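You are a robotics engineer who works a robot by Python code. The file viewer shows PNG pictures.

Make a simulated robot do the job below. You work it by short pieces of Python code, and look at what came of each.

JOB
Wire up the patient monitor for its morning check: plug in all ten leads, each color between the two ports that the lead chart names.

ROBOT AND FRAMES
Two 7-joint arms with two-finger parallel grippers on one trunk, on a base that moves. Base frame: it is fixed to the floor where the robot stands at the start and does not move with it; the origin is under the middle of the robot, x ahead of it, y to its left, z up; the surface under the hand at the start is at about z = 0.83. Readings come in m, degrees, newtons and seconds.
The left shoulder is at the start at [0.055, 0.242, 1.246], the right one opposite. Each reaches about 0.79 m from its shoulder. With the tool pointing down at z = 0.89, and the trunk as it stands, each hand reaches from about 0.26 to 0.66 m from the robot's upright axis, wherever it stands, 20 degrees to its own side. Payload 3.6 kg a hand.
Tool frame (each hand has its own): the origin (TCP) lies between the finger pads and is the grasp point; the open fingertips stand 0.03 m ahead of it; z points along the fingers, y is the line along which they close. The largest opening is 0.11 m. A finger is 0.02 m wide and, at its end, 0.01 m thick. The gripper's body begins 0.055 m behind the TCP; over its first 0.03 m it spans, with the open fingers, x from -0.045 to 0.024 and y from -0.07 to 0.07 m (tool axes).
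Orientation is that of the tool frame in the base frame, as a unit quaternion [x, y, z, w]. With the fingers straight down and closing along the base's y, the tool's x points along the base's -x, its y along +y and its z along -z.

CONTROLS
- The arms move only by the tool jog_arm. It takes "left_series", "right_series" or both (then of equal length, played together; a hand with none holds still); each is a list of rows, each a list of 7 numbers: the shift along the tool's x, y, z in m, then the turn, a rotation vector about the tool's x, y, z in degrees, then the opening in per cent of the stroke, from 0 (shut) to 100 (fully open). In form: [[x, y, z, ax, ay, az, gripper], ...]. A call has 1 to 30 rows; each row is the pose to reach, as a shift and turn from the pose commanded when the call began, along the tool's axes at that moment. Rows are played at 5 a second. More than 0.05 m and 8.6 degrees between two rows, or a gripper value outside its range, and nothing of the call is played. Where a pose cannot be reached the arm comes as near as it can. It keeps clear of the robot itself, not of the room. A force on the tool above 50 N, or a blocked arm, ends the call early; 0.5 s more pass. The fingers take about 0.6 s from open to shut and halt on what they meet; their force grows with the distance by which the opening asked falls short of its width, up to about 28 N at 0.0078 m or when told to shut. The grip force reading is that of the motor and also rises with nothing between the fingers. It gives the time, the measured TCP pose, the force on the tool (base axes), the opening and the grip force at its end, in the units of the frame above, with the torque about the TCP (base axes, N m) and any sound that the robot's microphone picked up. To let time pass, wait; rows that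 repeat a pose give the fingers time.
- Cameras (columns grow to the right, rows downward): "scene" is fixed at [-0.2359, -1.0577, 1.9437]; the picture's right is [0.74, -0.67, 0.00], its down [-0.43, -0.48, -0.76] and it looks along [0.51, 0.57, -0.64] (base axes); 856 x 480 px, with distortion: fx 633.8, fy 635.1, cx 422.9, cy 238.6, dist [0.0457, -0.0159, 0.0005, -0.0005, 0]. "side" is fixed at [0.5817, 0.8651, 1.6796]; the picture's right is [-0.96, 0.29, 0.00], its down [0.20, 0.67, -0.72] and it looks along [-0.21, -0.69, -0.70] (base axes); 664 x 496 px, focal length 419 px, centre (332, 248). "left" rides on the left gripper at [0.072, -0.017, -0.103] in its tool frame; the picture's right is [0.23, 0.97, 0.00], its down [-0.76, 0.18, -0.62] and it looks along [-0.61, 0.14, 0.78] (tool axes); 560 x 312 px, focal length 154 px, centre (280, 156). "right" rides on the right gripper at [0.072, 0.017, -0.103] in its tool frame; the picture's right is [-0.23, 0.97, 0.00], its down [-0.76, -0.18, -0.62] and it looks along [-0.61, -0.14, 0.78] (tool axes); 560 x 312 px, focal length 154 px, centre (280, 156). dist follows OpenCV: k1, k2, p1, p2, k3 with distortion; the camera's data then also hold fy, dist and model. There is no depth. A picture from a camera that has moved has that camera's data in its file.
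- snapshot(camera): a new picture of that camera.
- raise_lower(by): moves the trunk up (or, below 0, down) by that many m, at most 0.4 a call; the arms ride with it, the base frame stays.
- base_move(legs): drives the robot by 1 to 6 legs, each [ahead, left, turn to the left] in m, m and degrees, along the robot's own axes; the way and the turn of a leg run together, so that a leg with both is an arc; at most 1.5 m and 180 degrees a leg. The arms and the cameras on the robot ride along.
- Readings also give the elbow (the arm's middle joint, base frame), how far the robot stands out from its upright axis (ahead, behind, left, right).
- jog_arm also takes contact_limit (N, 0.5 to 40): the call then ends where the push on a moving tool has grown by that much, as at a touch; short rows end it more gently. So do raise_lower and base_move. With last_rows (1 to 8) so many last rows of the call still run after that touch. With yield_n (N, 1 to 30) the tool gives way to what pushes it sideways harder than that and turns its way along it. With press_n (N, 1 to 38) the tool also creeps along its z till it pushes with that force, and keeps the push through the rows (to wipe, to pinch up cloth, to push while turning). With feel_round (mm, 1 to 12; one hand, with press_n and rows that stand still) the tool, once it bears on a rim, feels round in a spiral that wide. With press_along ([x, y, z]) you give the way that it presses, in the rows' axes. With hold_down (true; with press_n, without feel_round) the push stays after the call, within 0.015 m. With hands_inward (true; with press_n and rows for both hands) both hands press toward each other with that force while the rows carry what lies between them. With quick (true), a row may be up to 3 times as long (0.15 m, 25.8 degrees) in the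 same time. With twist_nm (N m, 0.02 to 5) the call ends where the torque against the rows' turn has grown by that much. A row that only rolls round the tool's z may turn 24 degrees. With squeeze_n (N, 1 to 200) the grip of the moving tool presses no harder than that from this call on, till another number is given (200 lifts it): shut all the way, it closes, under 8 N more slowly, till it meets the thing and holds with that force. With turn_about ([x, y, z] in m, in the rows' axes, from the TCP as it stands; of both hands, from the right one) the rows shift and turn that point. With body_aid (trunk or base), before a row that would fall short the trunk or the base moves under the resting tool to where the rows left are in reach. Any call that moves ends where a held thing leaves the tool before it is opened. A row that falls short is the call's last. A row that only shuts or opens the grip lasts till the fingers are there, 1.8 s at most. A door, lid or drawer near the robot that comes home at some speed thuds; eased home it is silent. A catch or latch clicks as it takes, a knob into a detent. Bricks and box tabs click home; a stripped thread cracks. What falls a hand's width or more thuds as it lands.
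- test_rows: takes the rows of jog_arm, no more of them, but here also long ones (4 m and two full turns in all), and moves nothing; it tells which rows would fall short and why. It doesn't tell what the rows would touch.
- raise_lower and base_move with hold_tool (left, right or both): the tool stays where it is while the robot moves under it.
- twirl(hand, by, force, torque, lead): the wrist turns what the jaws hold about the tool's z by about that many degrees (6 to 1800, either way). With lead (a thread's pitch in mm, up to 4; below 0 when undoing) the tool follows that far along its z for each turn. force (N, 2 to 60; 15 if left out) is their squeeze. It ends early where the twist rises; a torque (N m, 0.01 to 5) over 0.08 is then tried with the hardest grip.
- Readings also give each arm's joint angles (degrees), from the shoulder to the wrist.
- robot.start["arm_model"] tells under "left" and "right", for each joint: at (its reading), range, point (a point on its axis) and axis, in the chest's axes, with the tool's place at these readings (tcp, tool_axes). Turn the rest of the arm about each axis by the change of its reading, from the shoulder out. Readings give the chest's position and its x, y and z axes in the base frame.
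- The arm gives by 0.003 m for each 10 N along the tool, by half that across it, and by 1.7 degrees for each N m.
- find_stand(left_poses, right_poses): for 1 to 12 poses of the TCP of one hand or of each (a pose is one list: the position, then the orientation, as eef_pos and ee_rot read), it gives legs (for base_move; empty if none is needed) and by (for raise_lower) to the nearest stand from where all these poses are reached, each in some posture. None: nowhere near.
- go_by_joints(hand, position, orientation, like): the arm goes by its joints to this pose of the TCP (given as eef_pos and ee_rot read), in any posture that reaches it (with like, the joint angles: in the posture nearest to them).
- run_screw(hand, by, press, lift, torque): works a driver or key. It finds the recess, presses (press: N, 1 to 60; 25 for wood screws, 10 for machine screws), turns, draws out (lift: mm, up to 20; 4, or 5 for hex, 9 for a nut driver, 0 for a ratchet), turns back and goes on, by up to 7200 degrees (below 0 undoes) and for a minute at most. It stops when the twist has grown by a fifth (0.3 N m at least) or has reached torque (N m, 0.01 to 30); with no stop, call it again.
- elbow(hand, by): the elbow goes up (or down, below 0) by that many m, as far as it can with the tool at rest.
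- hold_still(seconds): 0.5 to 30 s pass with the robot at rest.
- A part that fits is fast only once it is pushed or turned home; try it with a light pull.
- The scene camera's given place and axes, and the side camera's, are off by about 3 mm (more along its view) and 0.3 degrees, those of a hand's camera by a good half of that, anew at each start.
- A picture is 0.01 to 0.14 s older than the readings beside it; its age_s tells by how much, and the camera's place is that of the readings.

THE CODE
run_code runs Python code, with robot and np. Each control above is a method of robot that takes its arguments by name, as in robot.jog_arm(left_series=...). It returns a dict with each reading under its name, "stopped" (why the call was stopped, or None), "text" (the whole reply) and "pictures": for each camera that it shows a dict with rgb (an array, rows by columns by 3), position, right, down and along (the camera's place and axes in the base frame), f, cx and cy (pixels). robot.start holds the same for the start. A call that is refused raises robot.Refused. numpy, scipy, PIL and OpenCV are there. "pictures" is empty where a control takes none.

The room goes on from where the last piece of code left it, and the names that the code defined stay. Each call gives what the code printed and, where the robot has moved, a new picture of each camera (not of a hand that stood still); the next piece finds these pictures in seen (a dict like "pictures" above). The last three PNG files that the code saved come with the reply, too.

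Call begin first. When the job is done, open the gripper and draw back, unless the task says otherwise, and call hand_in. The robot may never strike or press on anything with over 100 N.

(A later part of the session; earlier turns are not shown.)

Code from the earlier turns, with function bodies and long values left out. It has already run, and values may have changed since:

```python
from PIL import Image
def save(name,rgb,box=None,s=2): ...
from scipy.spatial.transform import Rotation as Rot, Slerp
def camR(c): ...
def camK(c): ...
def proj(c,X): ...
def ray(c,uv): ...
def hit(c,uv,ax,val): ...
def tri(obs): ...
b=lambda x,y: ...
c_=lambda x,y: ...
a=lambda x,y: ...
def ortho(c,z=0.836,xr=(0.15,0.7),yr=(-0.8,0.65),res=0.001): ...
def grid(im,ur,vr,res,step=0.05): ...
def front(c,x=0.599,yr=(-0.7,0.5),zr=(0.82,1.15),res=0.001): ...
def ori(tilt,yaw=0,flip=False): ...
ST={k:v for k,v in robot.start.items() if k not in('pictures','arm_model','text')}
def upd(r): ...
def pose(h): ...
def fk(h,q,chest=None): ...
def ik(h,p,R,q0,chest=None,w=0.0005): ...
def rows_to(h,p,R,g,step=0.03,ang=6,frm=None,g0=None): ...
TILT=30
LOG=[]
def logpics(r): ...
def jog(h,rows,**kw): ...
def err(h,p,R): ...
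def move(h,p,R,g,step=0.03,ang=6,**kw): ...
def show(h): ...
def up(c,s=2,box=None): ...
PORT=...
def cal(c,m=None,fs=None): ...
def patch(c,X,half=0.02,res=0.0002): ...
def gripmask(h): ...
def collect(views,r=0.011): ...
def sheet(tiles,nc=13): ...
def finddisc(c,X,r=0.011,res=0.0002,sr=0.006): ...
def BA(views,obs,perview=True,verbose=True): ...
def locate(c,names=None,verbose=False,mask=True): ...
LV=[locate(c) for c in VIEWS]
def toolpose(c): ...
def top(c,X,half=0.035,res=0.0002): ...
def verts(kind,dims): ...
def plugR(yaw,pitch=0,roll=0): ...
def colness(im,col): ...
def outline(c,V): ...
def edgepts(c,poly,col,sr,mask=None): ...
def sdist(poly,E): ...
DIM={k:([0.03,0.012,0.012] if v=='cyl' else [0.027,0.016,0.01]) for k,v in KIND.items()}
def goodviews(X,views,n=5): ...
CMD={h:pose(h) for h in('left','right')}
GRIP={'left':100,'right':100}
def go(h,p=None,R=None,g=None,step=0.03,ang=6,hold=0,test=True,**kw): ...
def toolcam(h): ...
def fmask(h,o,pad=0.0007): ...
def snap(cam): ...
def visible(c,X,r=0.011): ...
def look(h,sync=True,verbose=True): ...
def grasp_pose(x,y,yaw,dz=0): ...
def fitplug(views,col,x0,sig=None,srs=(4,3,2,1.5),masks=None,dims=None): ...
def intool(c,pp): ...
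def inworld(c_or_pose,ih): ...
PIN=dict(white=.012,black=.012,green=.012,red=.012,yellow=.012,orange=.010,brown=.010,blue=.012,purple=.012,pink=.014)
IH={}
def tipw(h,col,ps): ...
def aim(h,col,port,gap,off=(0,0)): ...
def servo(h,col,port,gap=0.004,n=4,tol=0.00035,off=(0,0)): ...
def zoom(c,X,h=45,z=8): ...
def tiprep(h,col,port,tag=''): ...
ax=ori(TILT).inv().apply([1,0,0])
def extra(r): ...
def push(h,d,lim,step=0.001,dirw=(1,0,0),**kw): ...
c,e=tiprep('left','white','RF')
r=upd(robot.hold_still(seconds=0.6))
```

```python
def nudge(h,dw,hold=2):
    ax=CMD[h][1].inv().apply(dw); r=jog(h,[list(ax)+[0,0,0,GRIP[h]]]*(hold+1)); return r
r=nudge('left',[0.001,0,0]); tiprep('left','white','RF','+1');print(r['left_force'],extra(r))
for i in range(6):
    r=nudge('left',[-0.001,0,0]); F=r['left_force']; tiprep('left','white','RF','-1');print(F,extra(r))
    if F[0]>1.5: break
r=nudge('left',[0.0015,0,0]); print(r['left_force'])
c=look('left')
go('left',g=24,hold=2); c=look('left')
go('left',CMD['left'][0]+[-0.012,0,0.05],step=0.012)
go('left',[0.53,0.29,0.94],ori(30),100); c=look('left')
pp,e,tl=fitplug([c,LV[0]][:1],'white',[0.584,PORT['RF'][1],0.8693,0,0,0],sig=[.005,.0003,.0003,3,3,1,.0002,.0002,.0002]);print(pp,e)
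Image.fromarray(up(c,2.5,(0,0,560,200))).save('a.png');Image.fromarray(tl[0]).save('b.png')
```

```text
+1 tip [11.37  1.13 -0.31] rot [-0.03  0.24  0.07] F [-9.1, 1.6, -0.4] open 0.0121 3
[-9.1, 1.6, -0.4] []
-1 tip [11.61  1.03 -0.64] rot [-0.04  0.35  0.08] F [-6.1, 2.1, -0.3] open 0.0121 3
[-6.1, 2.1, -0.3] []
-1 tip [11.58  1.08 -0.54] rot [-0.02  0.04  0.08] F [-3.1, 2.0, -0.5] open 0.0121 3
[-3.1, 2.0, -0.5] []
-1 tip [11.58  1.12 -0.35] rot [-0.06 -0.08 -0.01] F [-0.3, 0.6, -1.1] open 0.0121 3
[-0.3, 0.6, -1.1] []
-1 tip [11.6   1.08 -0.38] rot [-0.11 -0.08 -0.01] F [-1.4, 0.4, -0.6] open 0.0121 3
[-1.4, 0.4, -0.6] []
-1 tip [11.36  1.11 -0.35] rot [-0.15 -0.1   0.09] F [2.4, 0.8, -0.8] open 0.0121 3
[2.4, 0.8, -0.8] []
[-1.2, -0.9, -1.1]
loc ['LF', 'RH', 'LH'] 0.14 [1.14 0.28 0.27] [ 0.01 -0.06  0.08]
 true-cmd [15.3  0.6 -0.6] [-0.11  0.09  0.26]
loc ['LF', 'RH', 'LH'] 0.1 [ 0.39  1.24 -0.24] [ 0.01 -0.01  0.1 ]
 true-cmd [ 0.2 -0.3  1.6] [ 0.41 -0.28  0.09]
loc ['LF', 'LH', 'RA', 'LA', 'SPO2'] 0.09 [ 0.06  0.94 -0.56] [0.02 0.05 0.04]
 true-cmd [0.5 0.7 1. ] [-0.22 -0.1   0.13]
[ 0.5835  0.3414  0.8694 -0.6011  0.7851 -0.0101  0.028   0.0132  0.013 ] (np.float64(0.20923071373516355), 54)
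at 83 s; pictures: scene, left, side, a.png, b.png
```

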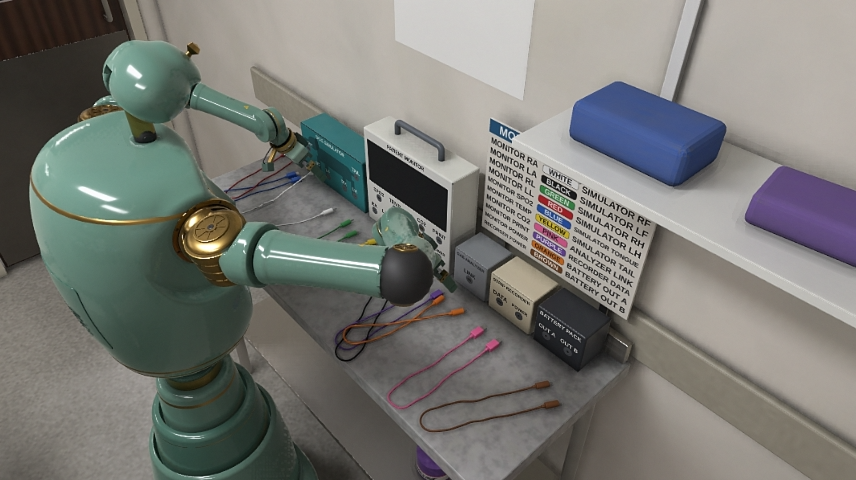

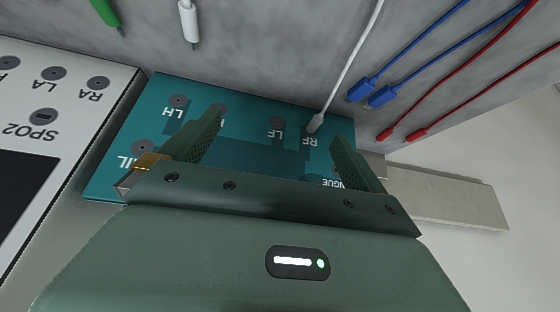

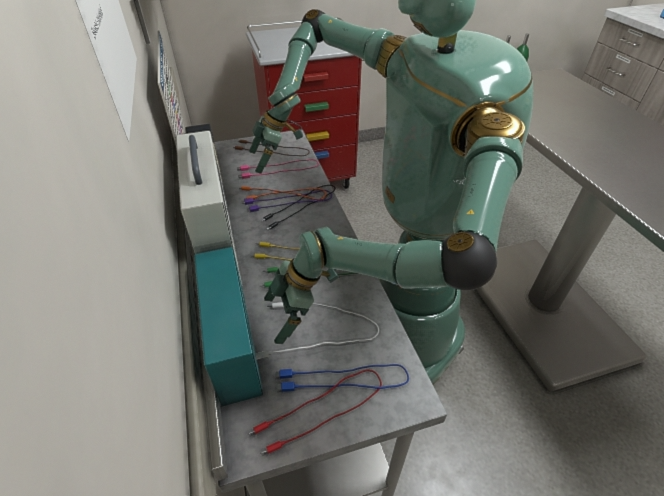

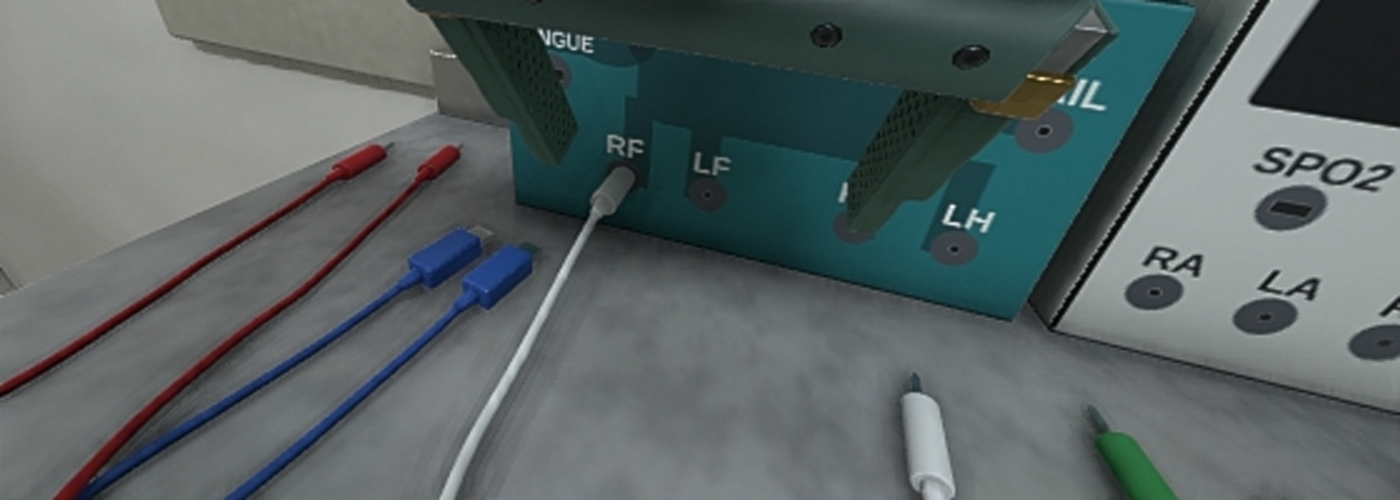

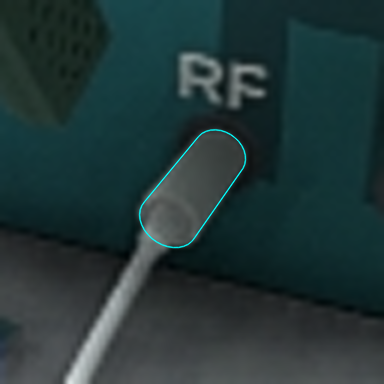

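```python
L=[c for c in LOG if c.get('h')=='left' and 'mask' in c]
print(len(L))
sel=[L[4],L[-13],L[-11],L[-10],L[-9],L[-4]]
Image.fromarray(np.hstack([(255*(up(c,8,(266,108,296,150))/255.)**0.6).astype(np.uint8) for c in sel])).save('b.png')
vs=[c]
for p,yw,t in (([0.555,0.26,0.92],35,30),([0.54,0.22,0.90],0,30),([0.55,0.40,0.93],-25,20)):
    go('left',[CMD['left'][0][0],CMD['left'][0][1],0.94]); go('left',[p[0],p[1],0.94],ori(t,yw),g=10); go('left',p,hold=1); vs.append(look('left'))
pp,e,tl=fitplug(vs,'white',[0.584,PORT['RF'][1],0.8693,0,0,0],sig=[.005,.001,.001,3,3,1,.0002,.0002,.0002]);print(pp,e)
Image.fromarray(np.vstack([np.hstack(tl),np.hstack([zoom(v,PORT['RF']-[0.01,0,0],24,8) for v in vs])])).save('a.png')
```

```text
29
loc ['RH', 'LH', 'TAIL'] 0.19 [-0.03 -0.75 -0.87] [ 0.02 -0.   -0.03]
 true-cmd [-0.9 -1.8 -1.3] [-0.    0.14 -0.4 ]
loc ['LF', 'LH', 'RA', 'LA', 'RL', 'SPO2'] 0.07 [-0.25  0.87  0.7 ] [0.03 0.05 0.07]
 true-cmd [-1.4  0.9 -0.6] [-0.09  0.42  0.37]
off target [3.2 2.4 2.2] [-0.1673 -0.2781 -0.3666]
loc ['LF', 'RH', 'LH', 'RA', 'LA', 'RL', 'LL', 'SPO2', 'TEMP'] 0.39 [ 0.36 -0.6  -0.31] [0.   0.03 0.15]
 true-cmd [ 0.1 -1.5 -0.3] [ 0.07 -0.07  0.02]
[ 0.5845  0.3419  0.869  -0.0702  0.3156  0.1028  0.028   0.0134  0.013 ] (np.float64(0.11529590095365866), 192)
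at 92 s; pictures: scene, left, side, b.png, a.png
```

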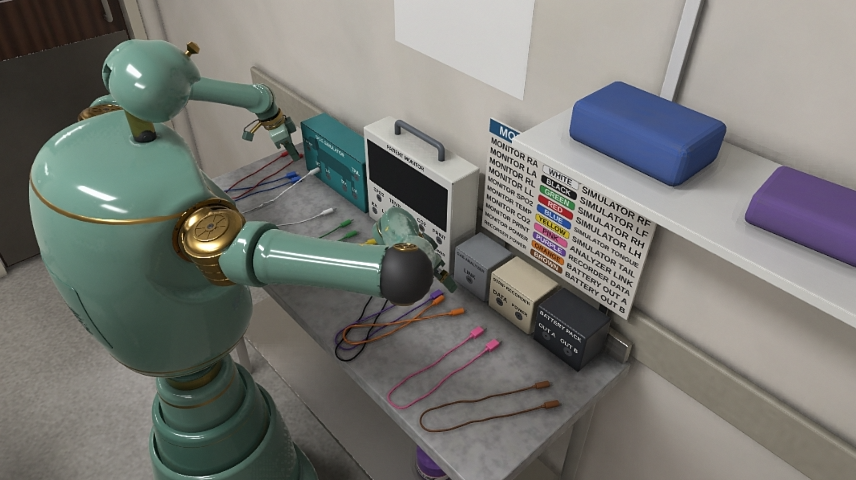

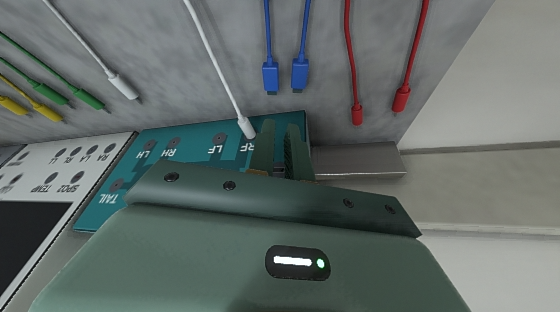

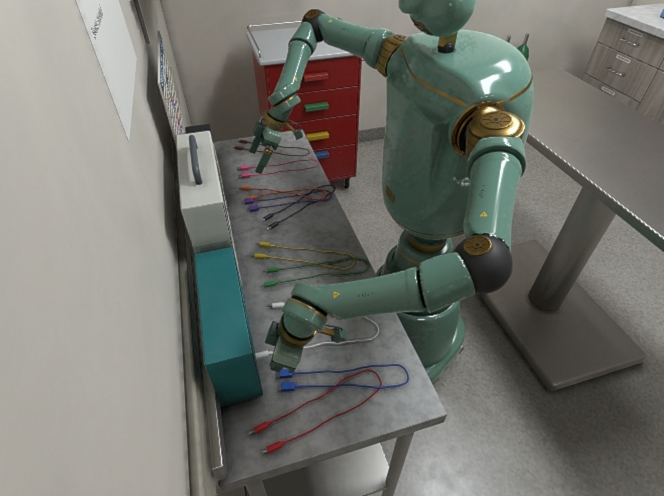

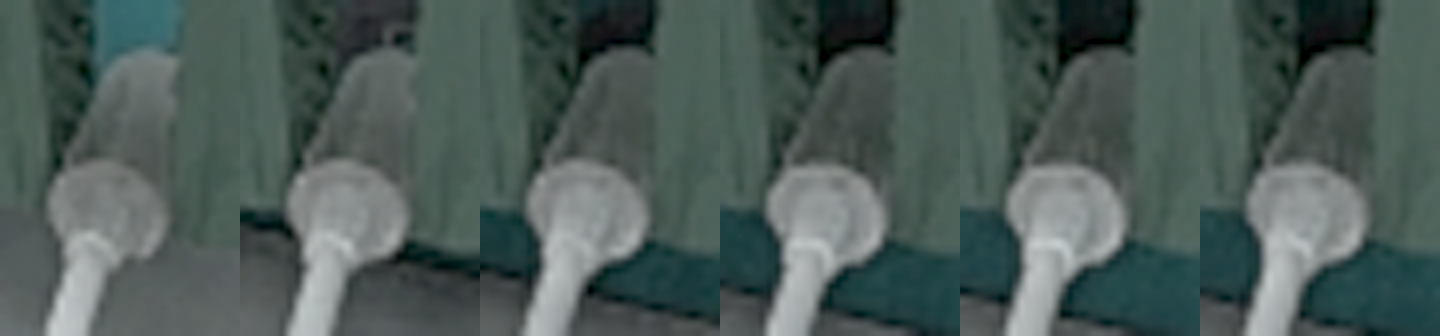

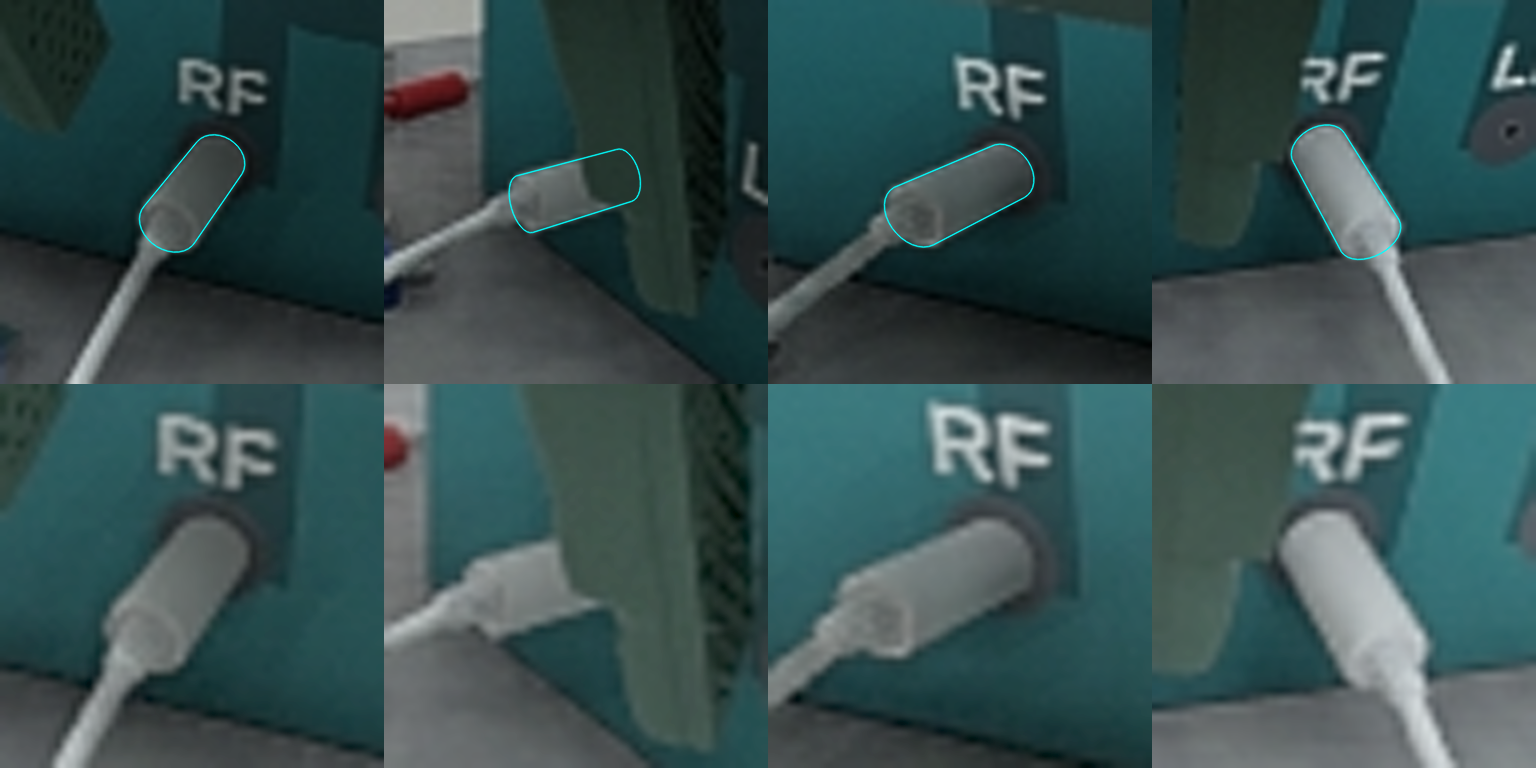

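```python
PORT['RF'][1]=0.3417
def transit(h,p,R,g=None,zs=0.945,step=0.03):
    p=np.asarray(p,float); p0=CMD[h][0]
    if np.hypot(*(p-p0)[:2])>0.02:
        if p0[2]<zs-0.003: go(h,[p0[0],p0[1],zs],step=0.02)
        go(h,[p[0],p[1],max(zs,p[2])],R,g,step=step)
    go(h,p,R,g,hold=1,step=0.02)
def pct(w): return w/0.11*100
def prepick(h,col,x,y,yaw,w=0.03,dz=0.03,zs=0.945,dy=0.0):
    p,R=grasp_pose(x,y+dy,yaw,dz); transit(h,p,R,pct(w),zs)
    c=look(h,verbose=False)
    pp,e,tl=fitplug([c],col,[x,y,.8364,yaw,0,0],srs=(6,4,3,2,1.5))
    print('prepick',col,pp[:6],'res',np.round(e,2),'ports',len(c['used']),np.abs(c['res']).max().round(2))
    return pp,e,tl,c
YO={'left':-0.0004,'right':0.0}
def grab(h,col,pp,w=0.03,lift=0.04,dy=0.0,dyaw=0.0):
    p,R=grasp_pose(pp[0],pp[1],pp[3]+dyaw); p=p+Rot.from_euler('z',pp[3],degrees=True).apply([0,dy-YO[h],0])
    go(h,p+[0,0,0.016],R,pct(w),step=0.015)
    r=go(h,p,R,step=0.003,contact_limit=4)
    c0=look(h,verbose=False); p0,_=toolpose(c0)
    print(' at grasp dev',((p0-p)*1000).round(1),'F',r[h+'_force'])
    if p0[2]-p[2]>0.002: raise RuntimeError('not down')
    if p0[2]-p[2]>0.0007 or p0[2]-p[2]<-0.0006: go(h,p,R,hold=1)
    go(h,g=0,hold=2); c1=look(h,verbose=False); p1,R1=toolpose(c1)
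    # plug: on the table, centred and squared by the pads
    fw=R1.apply(ori(TILT).inv().apply([1,0,0])); yaw=np.degrees(np.arctan2(fw[1],fw[0]))
    q=R1.inv().apply(pp[:3]-p1); q[1]=YO[h]
    ih=(q,R1.inv()*plugR(yaw,0,0)); x0=inworld(c1,ih)
    pp1,e,tl1=fitplug([c1],col,x0,sig=[.001,.0005,.0002,1,.5,1,.0002,.0002,.0002],srs=(2,2,1.5))
    print(' shut: open',ST[h+'_opening'],'model',inworld((np.zeros(3),ori(TILT)),ih),'fit-model',(pp1[:3]-x0[:3])*1000,(pp1[3:6]-x0[3:]).round(1))
    IH[h]=ih
    go(h,CMD[h][0]+[0,0,lift],step=0.01,hold=1); c2=look(h,verbose=False); x0=inworld(c2,ih)
    pp2,e,tl2=fitplug([c2],col,x0,sig=[.001,.0005,.001,1,5,1,.0002,.0002,.0002],srs=(2,2,1.5))
    print(' lifted: open',ST[h+'_opening'],'fit-model',(pp2[:3]-x0[:3])*1000,(pp2[3:6]-x0[3:]).round(1),'F',ST[h+'_force'])
    return [(255*(t/255.)**0.7).astype(np.uint8) for t in tl1+tl2]
def place(h,x,y,yaw,zs=0.92):
    R=plugR(yaw)*IH[h][1].inv(); p=np.array([x,y,0.8364])-R.apply(IH[h][0])
    transit(h,p+[0,0,0.015],R,zs=zs,step=0.02); look(h,verbose=False)
    go(h,p+[0,0,0.0005],R,step=0.003,contact_limit=4); go(h,g=pct(0.028),hold=2); go(h,p+[0,0,0.045],step=0.015,hold=1)
    return look(h,verbose=False)
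go('right',[0.46,-0.44,0.99],ori(30))
pp,e,tl,c=prepick('left','yellow',0.515,-0.041,-20)
Image.fromarray(tl[0]).save('a.png')
```

```text
prepick yellow [  0.5135  -0.0414   0.8364 -25.3506  -0.0406   0.0128] res [ 0.07 68.  ] ports 10 0.34
at 99 s; pictures: scene, right, left, side, a.png
```

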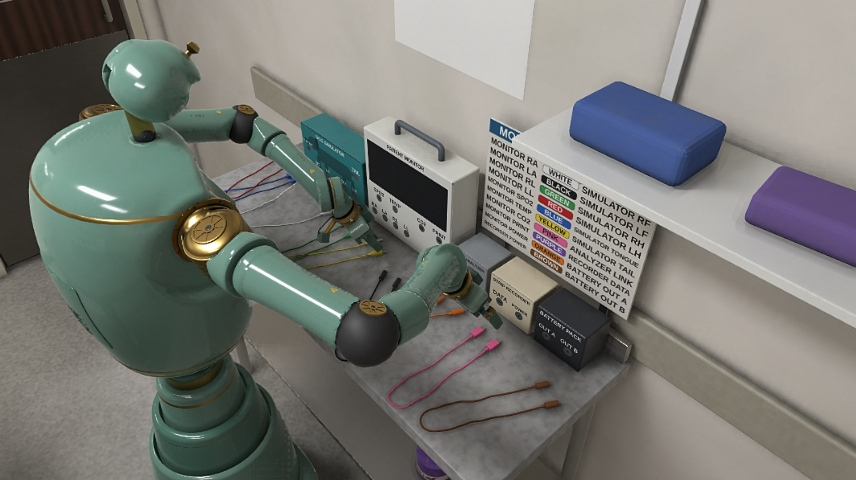

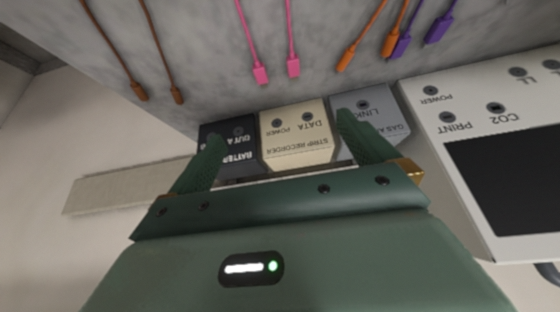

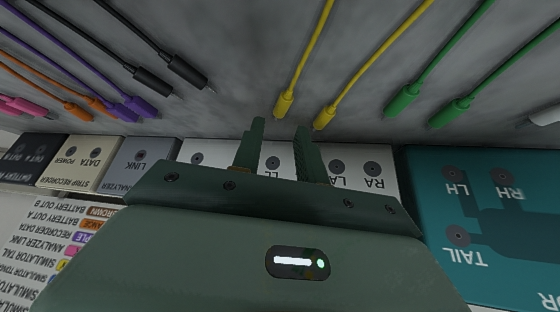

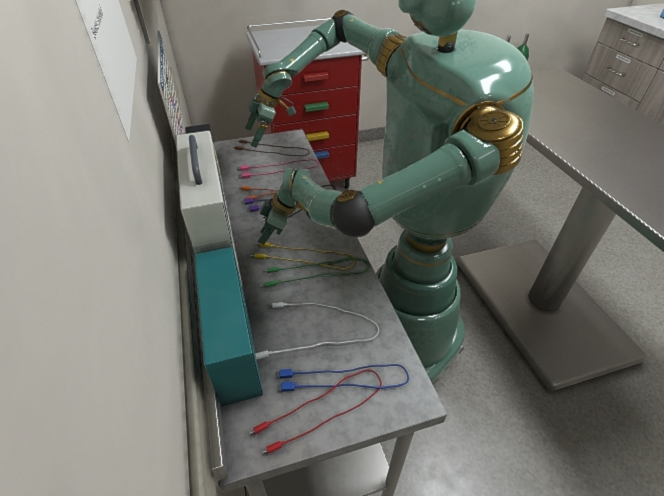

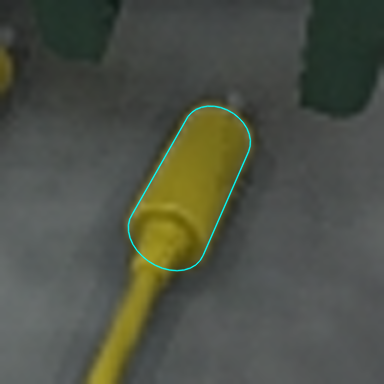

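```python
t1=grab('left','yellow',pp,lift=0.025)
c=place('left',0.548,-0.108,-20,zs=0.887)
go('left',[0.50,-0.04,0.93],ori(30),hold=1); c=look('left',verbose=False)
def omap(cs,xr=(0.22,0.62),yr=(-0.35,0.35),res=0.0007):
    return np.vstack([grid(ortho(c,0.8364,xr,yr,res),yr,xr,res) for c in cs])
Image.fromarray(np.hstack(t1)).save('a.png'); Image.fromarray(omap([c,snap('side')])).save('b.png')
```

```text
at grasp dev [-1.   0.  -0.3] F [-0.5, 0.0, 0.5]
 shut: open 0.0122 model [ 0.0141 -0.0004 -0.0254 -0.0008  0.1551  0.2851] fit-model [-0.0769  0.0428  0.0095] [0.3 0.1 0. ]
 lifted: open 0.0121 fit-model [0.0723 0.0129 0.126 ] [ 0.1  1.4 -0. ] F [0.2, 0.6, 0.1]
at 111 s; pictures: scene, left, side, a.png, b.png
```

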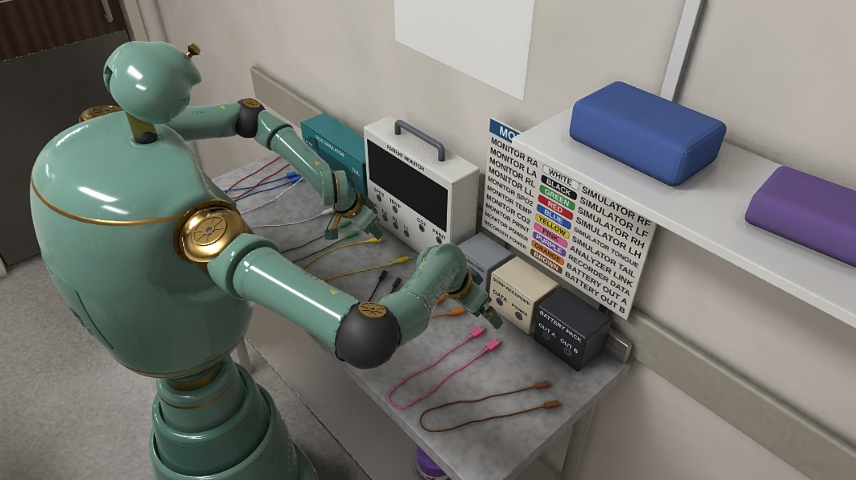

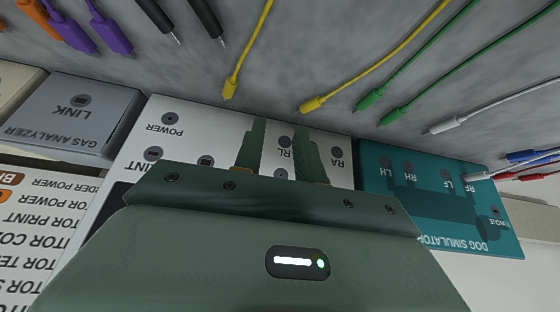

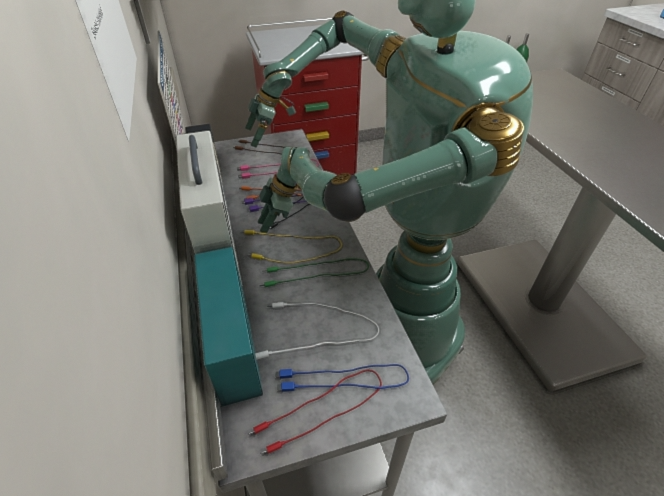

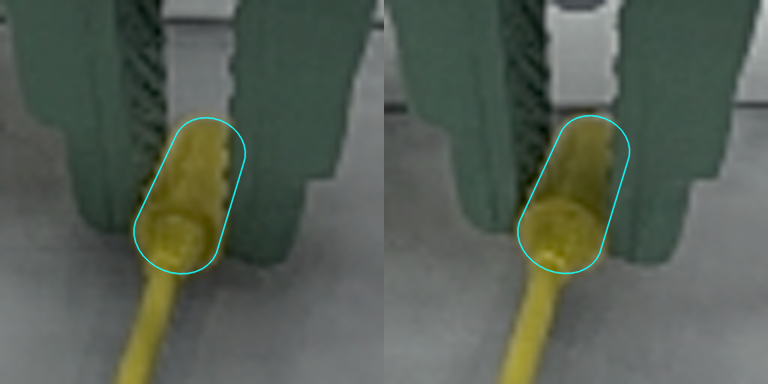

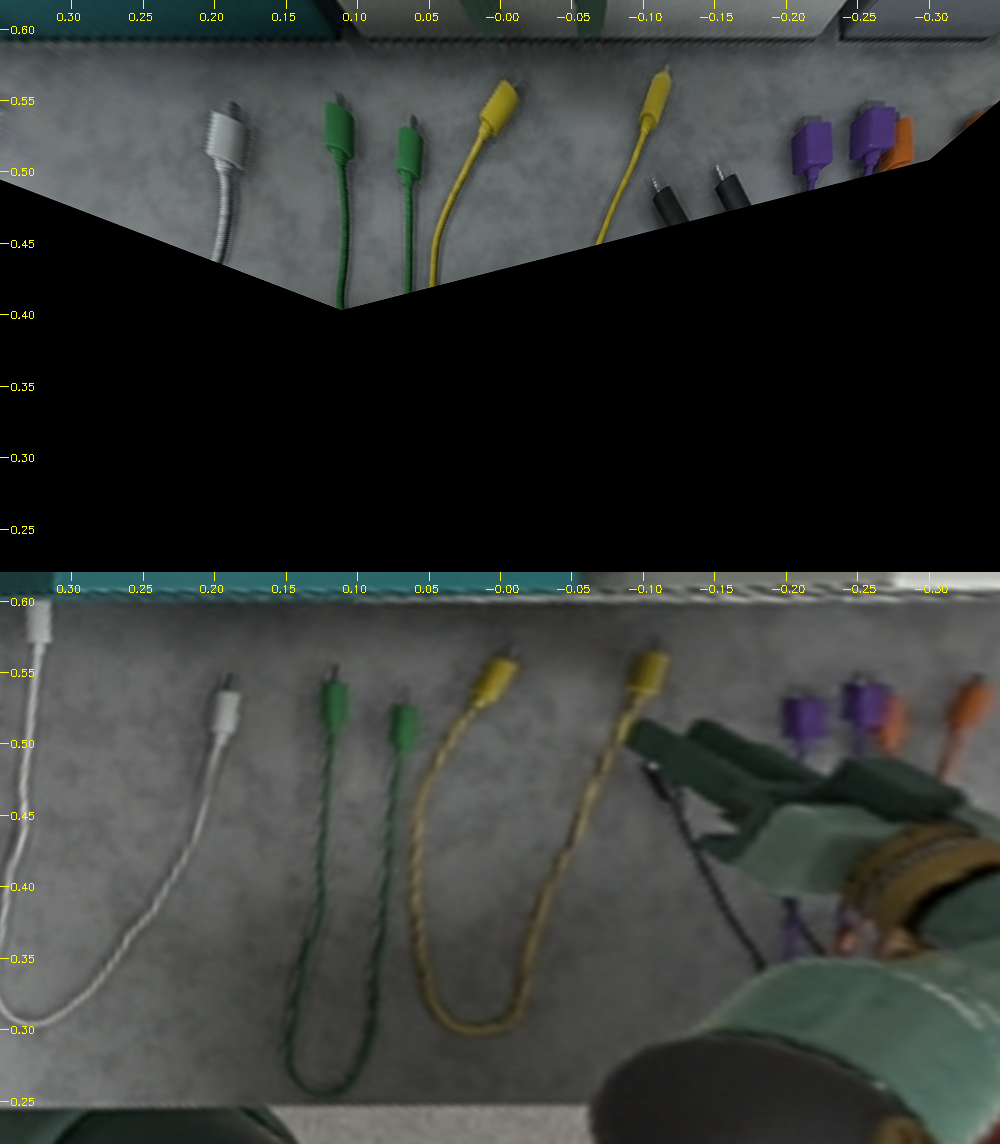

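```python
pp,e,tl=fitplug([c],'yellow',[0.545,0.0,.8364,-32,0,0],srs=(6,4,3,2,1.5));print(pp,e)
pp,e,tl,c=prepick('left','yellow',pp[0],pp[1],pp[3],zs=0.93)
assert e[0]<0.25
t1=grab('left','yellow',pp,lift=0.025)
c=place('left',0.535,-0.060,-10,zs=0.887)
go('left',[0.48,-0.08,0.93],ori(30),hold=1)
pp,e,tl2,c=prepick('left','black',0.4724,-0.1187,28.8,zs=0.93); show('left')
Image.fromarray(np.hstack(tl+t1+tl2)).save('a.png')
```

```text
[  0.5436   0.0011   0.8364 -32.9847  -0.0087  -0.0038   0.0276   0.0127   0.0128] (np.float64(0.045874485525319704), 57)
off target [-4.0729  1.1242 -1.6   ] [-0.1777 -0.1644  0.2297]
prepick yellow [  0.543    0.0012   0.8364 -33.2572  -0.0273  -0.0189] res [ 0.09 67.  ] ports 4 0.14
 at grasp dev [ 0.7 -1.1  0. ] F [0.2, -0.4, -0.3]
 shut: open 0.0123 model [ 0.0122 -0.0004 -0.0259  0.0004  0.2165 -0.1164] fit-model [ 0.439  -0.2035  0.0516] [0.3 0.  0. ]
 lifted: open 0.0123 fit-model [-0.1578 -0.2219  0.3307] [-0.  -0.3 -0. ] F [0.6, 0.9, 0.4]
prepick black [ 0.4721 -0.1191  0.8364 29.0518 -0.0116 -0.0017] res [ 0.1 64. ] ports 2 0.03
left p [ 0.4588 -0.125   0.8931] rot err [-0.2   0.34 28.48] F [-1.1, 0.9, 0.9] open 0.0305 gf 0.1 q [74.7, -21.4, -103.6, 57.3, 82.1, -105.4, 149.0] elb [0.3148, 0.1031, 1.1351]
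at 127 s; pictures: scene, left, side, a.png
```

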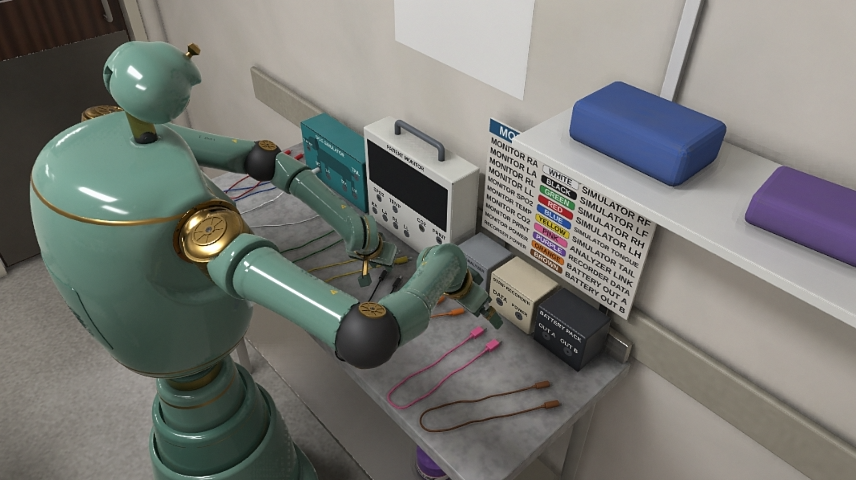

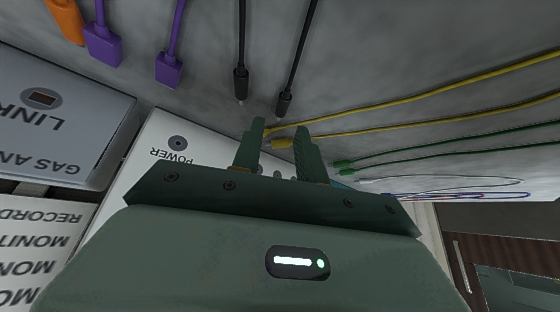

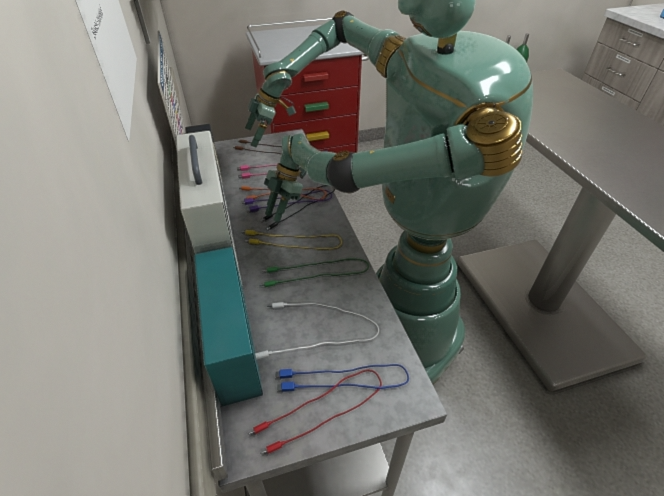

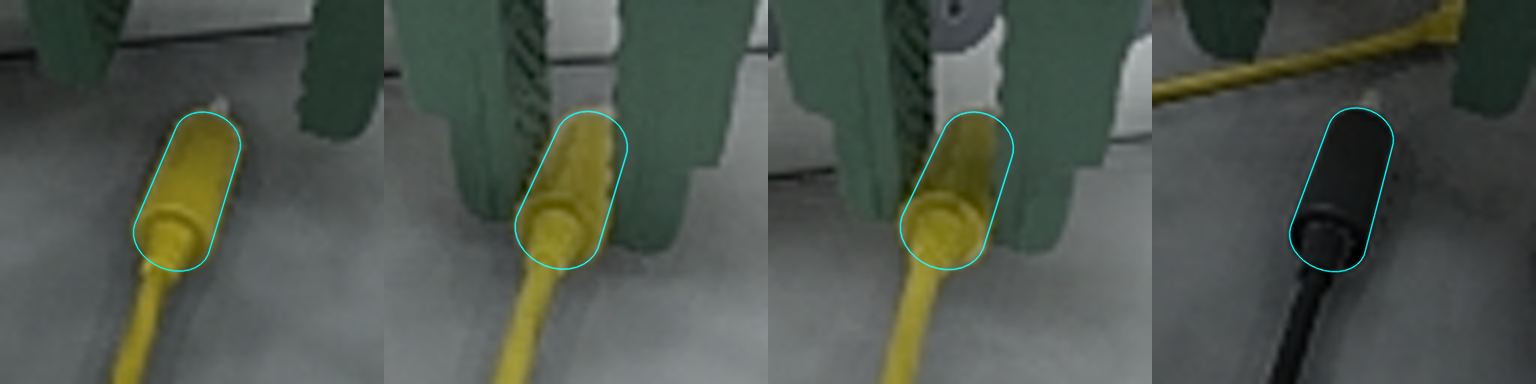

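```python
FREE=set(PORT)-{'RF'}
def servo(h,col,port,gap=0.004,n=4,tol=0.0005,off=(0,0)):
    p,R=aim(h,col,port,gap,off)
    for i in range(n):
        go(h,p,R,hold=2); c=look(h,sync=False,verbose=False); ps=toolpose(c)
        e=tipw(h,col,ps)-PORT[port]-[0,off[0],off[1]]; er=(ps[1]*R.inv()).as_rotvec(degrees=True)
        print(' servo tip',(e*1000).round(2),'rot',er.round(2),len(c['used']),np.abs(c['res']).max().round(2),'rd',((c['tp']-ps[0])*1000).round(1))
        if np.hypot(e[1],e[2])<tol and np.abs(er).max()<0.7: break
        k=0.8 if i==0 else 0.6
        CMD[h]=(p+k*(ps[0]-p),Rot.from_rotvec(k*er,degrees=True)*R)
    return c,e
def carry(h,col,port,zs=0.935,gap=0.03,step=0.02):
    p,R=aim(h,col,port,gap)
    z=max(zs,p[2]+0.005); p0=CMD[h][0]
    if p0[2]<z-0.003: go(h,[p0[0],p0[1],z],step=0.02)
    r=go(h,[p[0],p[1],z],R,step=step); print(' carried F',r[h+'_force'],'open',r[h+'_opening'])
    p,R=aim(h,col,port,0.012); go(h,p,R,step=0.015,hold=1); c=look(h,verbose=False)
    x0=inworld(c,IH[h]); pp2,e,tl=fitplug([c],col,x0,sig=[.001,.0005,.001,1,5,1,.0002,.0002,.0002],srs=(2,2,1.5))
    print(' in hand fit-model',(pp2[:3]-x0[:3])*1000,(pp2[3:6]-x0[3:]).round(1))
    return [(255*(t/255.)**0.7).astype(np.uint8) for t in tl]
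t1=grab('left','black',pp)
t2=carry('left','black','LA'); c,e=servo('left','black','LA')
Image.fromarray(np.hstack(t1+t2+[zoom(c,PORT['LA'],24,8)])).save('a.png')
```

```text
at grasp dev [-0.6 -0.4 -0.5] F [1.1, 0.5, 0.0]
 shut: open 0.0123 model [ 0.0144 -0.0004 -0.0254  0.0001 -0.183   0.0235] fit-model [ 0.1126 -0.3553 -0.0606] [-0.5 -0.1  0. ]
 lifted: open 0.0123 fit-model [ 0.011  -0.0429 -0.1846] [-0.1 -0.7  0. ] F [0.7, 0.1, 0.0]
 carried F [-0.1, 0.0, 0.0] open 0.0123
 in hand fit-model [ 0.0187 -0.248  -0.2703] [ 0.1 -1.2 -0. ]
 servo tip [-3.8  -0.47  0.39] rot [-0.06 -0.17 -0.06] 8 0.18 rd [-0.3 -0.7 -0.1]
 servo tip [-3.28  0.15 -0.56] rot [ 0.28  0.23 -0.06] 8 0.17 rd [ 0.1  0.3 -0.4]
 servo tip [-4.4  -0.07 -0.01] rot [ 0.27  0.22 -0.07] 8 0.18 rd [-0.4  0.8  0.1]
at 139 s; pictures: scene, left, side, a.png
```

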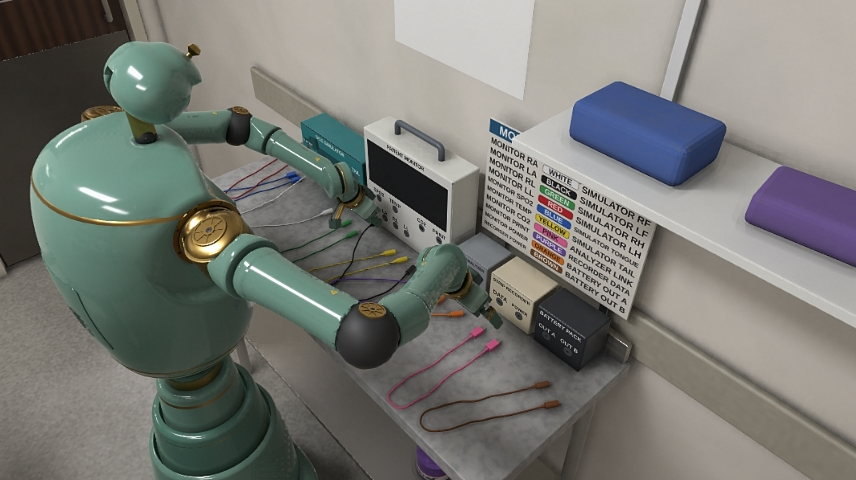

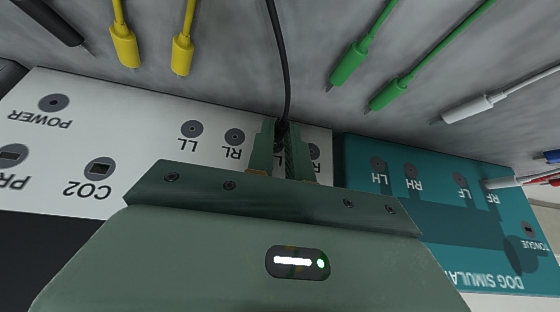

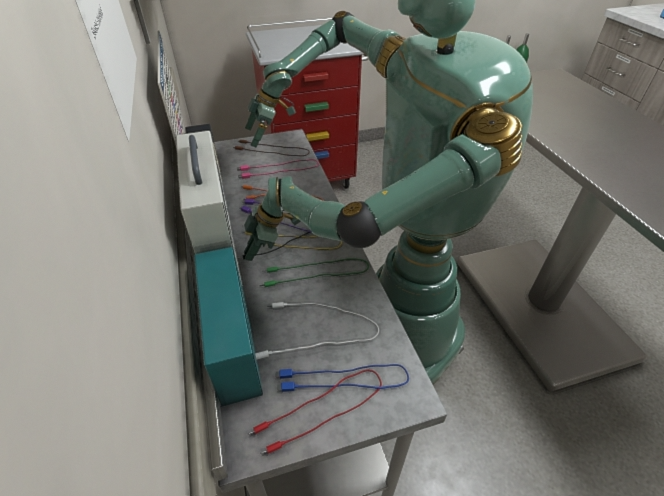

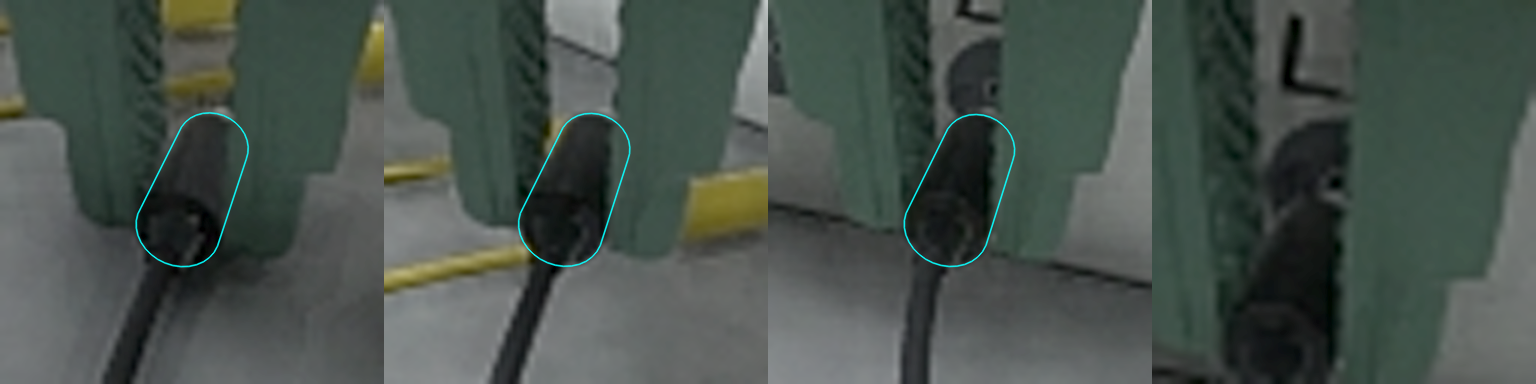

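```python
DONE={'RF':'white'}
def meanF(h):
    r=upd(robot.hold_still(seconds=0.6)); return np.array(r[h+'_force'])
def seat(h,col,port,e,fmax=14):
    d=PIN[col]; heard=[]
    r=push(h,0.005-e[0],6); heard+=extra(r); c,e=tiprep(h,col,port,' in')
    if e[0]<0.0025: print('NOT IN'); return False
    F=meanF(h); print(' F',F)
    lat=np.clip(np.array([0,F[1],F[2]])/3000,-0.001,0.001)
    if np.abs(lat).max()>0.0004: nudge(h,lat,1)
    for i in range(3):
        r=push(h,d-e[0]+(0.0045 if i==0 else 0.002),fmax,step=0.0007); heard+=extra(r); F=meanF(h); c,e=tiprep(h,col,port,' seat')
        print(' meanF',F)
        if any('snap' in s or 'click' in s for s in heard) and e[0]>d-0.001: break
        if F[0]<-fmax: break
    ok=any('snap' in s or 'click' in s for s in heard)
    print('heard snap:',ok,'depth short by',round((d-e[0])*1000,2))
    return ok and e[0]>d-0.0015
def pulltest(h,col,port):
    F=meanF(h); c,e0=tiprep(h,col,port,' before pull')
    for i in range(5):
        dx=-max(0.0007,(2.2-F[0])/3500); r=nudge(h,[dx,0,0]); F=np.array(r[h+'_force'])
        if extra(r): print(extra(r))
        if F[0]>1.5: break
    c,e=tiprep(h,col,port,' pulled'); print(' pull F',F,'moved',round((e[0]-e0[0])*1000,2))
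    ok=F[0]>1.5 and e[0]-e0[0]>-0.0012
    r=nudge(h,[F[0]/3000+0.0005,F[1]/4000,F[2]/4000]); print(' relaxed',r[h+'_force'])
    return ok
def release(h,col,port):
    look(h,verbose=False)
    w=DIM[col][1]+0.012
    go(h,g=pct(w),hold=2); look(h,verbose=False)
    r=go(h,CMD[h][0]+[-0.004,0,0.016],step=0.008)
    r=go(h,CMD[h][0]+[-0.02,0,0.035],step=0.015,hold=1); DONE[port]=col
    c=look(h,verbose=False); return c
def finish(h,col,port,e):
    if not seat(h,col,port,e): return None
    if not pulltest(h,col,port): print('PULL TEST FAILED'); return None
    return release(h,col,port)
c=finish('left','black','LA',e)
if c is not None:
    go('left',[0.47,-0.05,0.96],ori(30),hold=1); c=look('left',verbose=False)
    Image.fromarray(omap([c,snap('side')],yr=(-0.45,0.35))).save('b.png')
```

```text
push [] F [-3.9, 0.5, 0.4]
 in tip [2.55 0.14 0.26] rot [0.03 0.26 0.14] F [-3.9, 0.5, 0.4] open 0.0123 8
 F [-3.2  2.2  0.5]
push ['heard: snap'] F [-14.9, 3.2, 2.2]
 seat tip [12.12  0.14  0.2 ] rot [0.05 0.78 0.02] F [-16.2, 2.1, 1.4] open 0.0123 7
 meanF [-16.2   2.1   1.4]
heard snap: True depth short by -0.12
 before pull tip [12.17  0.12  0.19] rot [0.04 0.79 0.  ] F [-15.6, 1.8, 1.8] open 0.0123 7
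 pulled tip [12.15  0.18  0.26] rot [-0.03 -0.27 -0.06] F [3.9, -2.6, 0.6] open 0.0123 7
 pull F [ 3.9 -2.6  0.6] moved -0.02
 relaxed [-0.5, 0.1, -1.2]
at 155 s; pictures: scene, left, side, b.png
```

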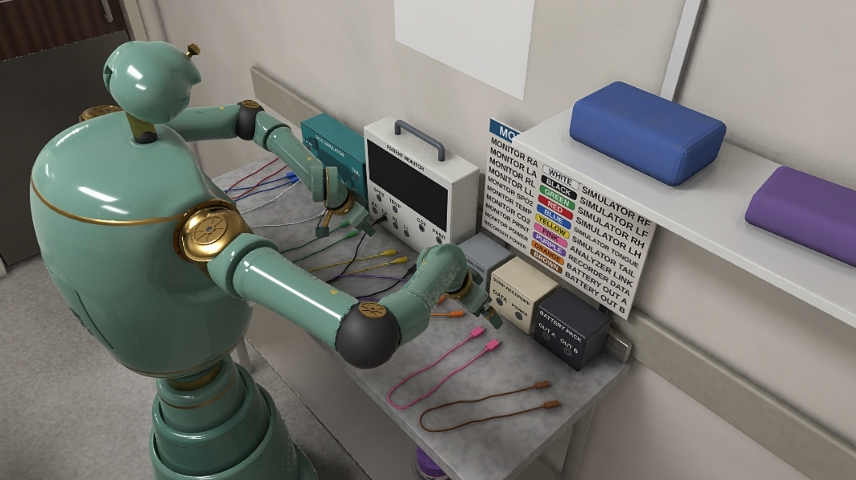

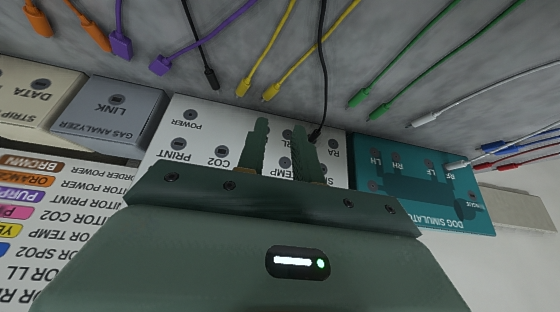

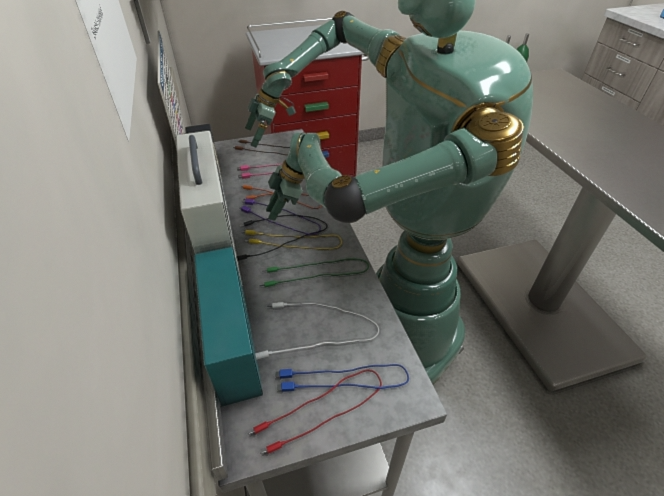

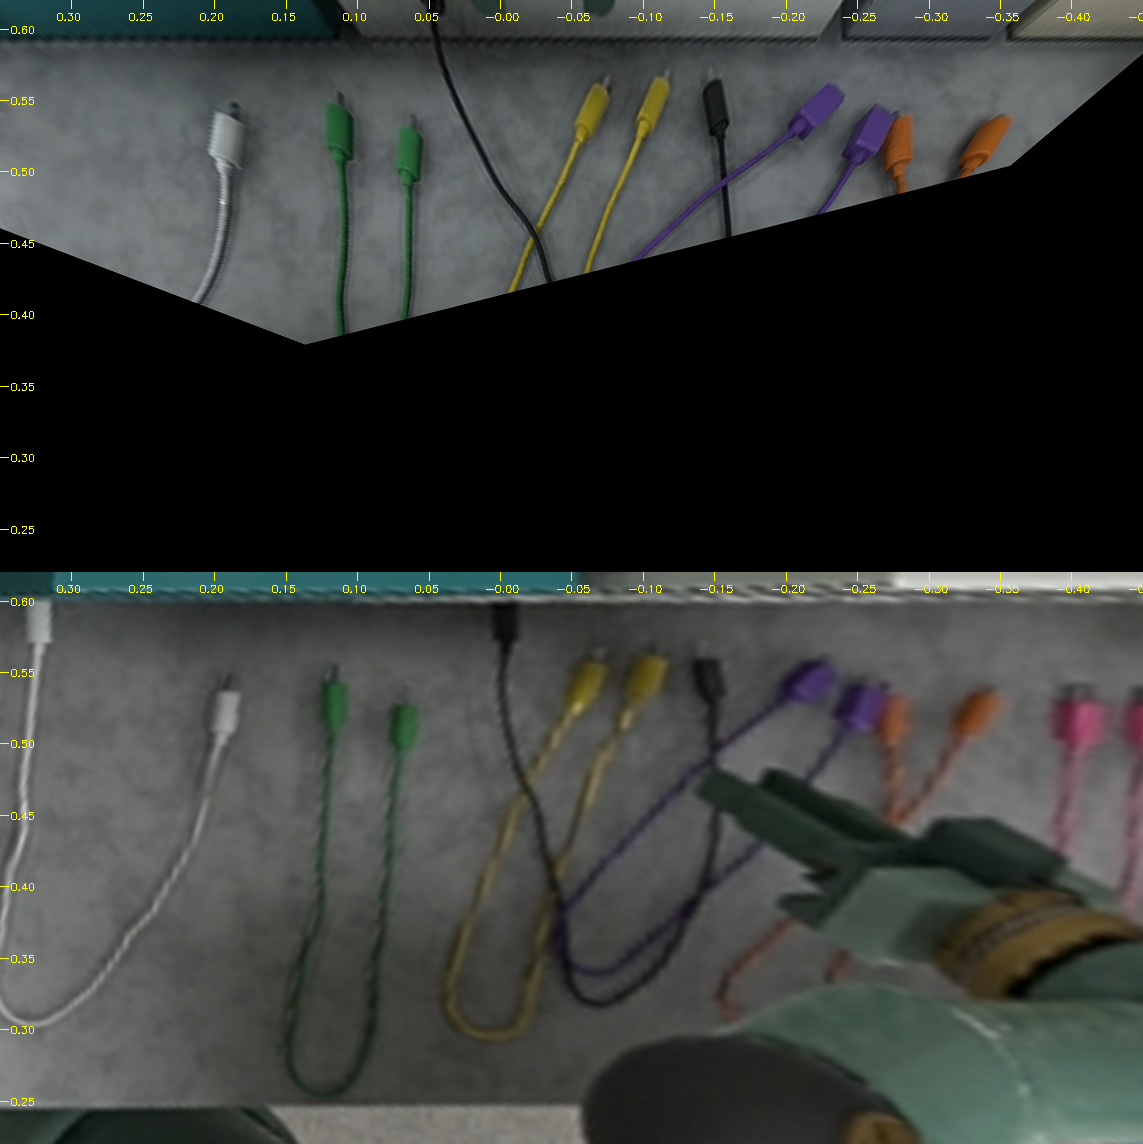

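```python
go('right',[0.44,-0.5,1.0],ori(30))
go('left',[0.42,-0.08,1.0],ori(10)); go('left',[0.37,-0.12,0.97],ori(-3),g=100,hold=1); c=look('left',sync=False); show('left')
Image.fromarray(omap([c],yr=(-0.42,0.15),res=0.0004)).save('b.png')
```

```text
true-cmd [-1.2 -1.  -0.4] [-0.06 -0.28  0.11]
left p [ 0.3688 -0.1209  0.97  ] rot err [-0.06 32.75  0.22] F [-0.9, 0.2, -0.6] open 0.1101 gf 0.0 q [82.4, -8.4, -92.1, 81.6, 113.6, -106.5, 124.4] elb [0.3511, 0.1672, 1.1755]
at 159 s; pictures: scene, right, left, side, b.png
```

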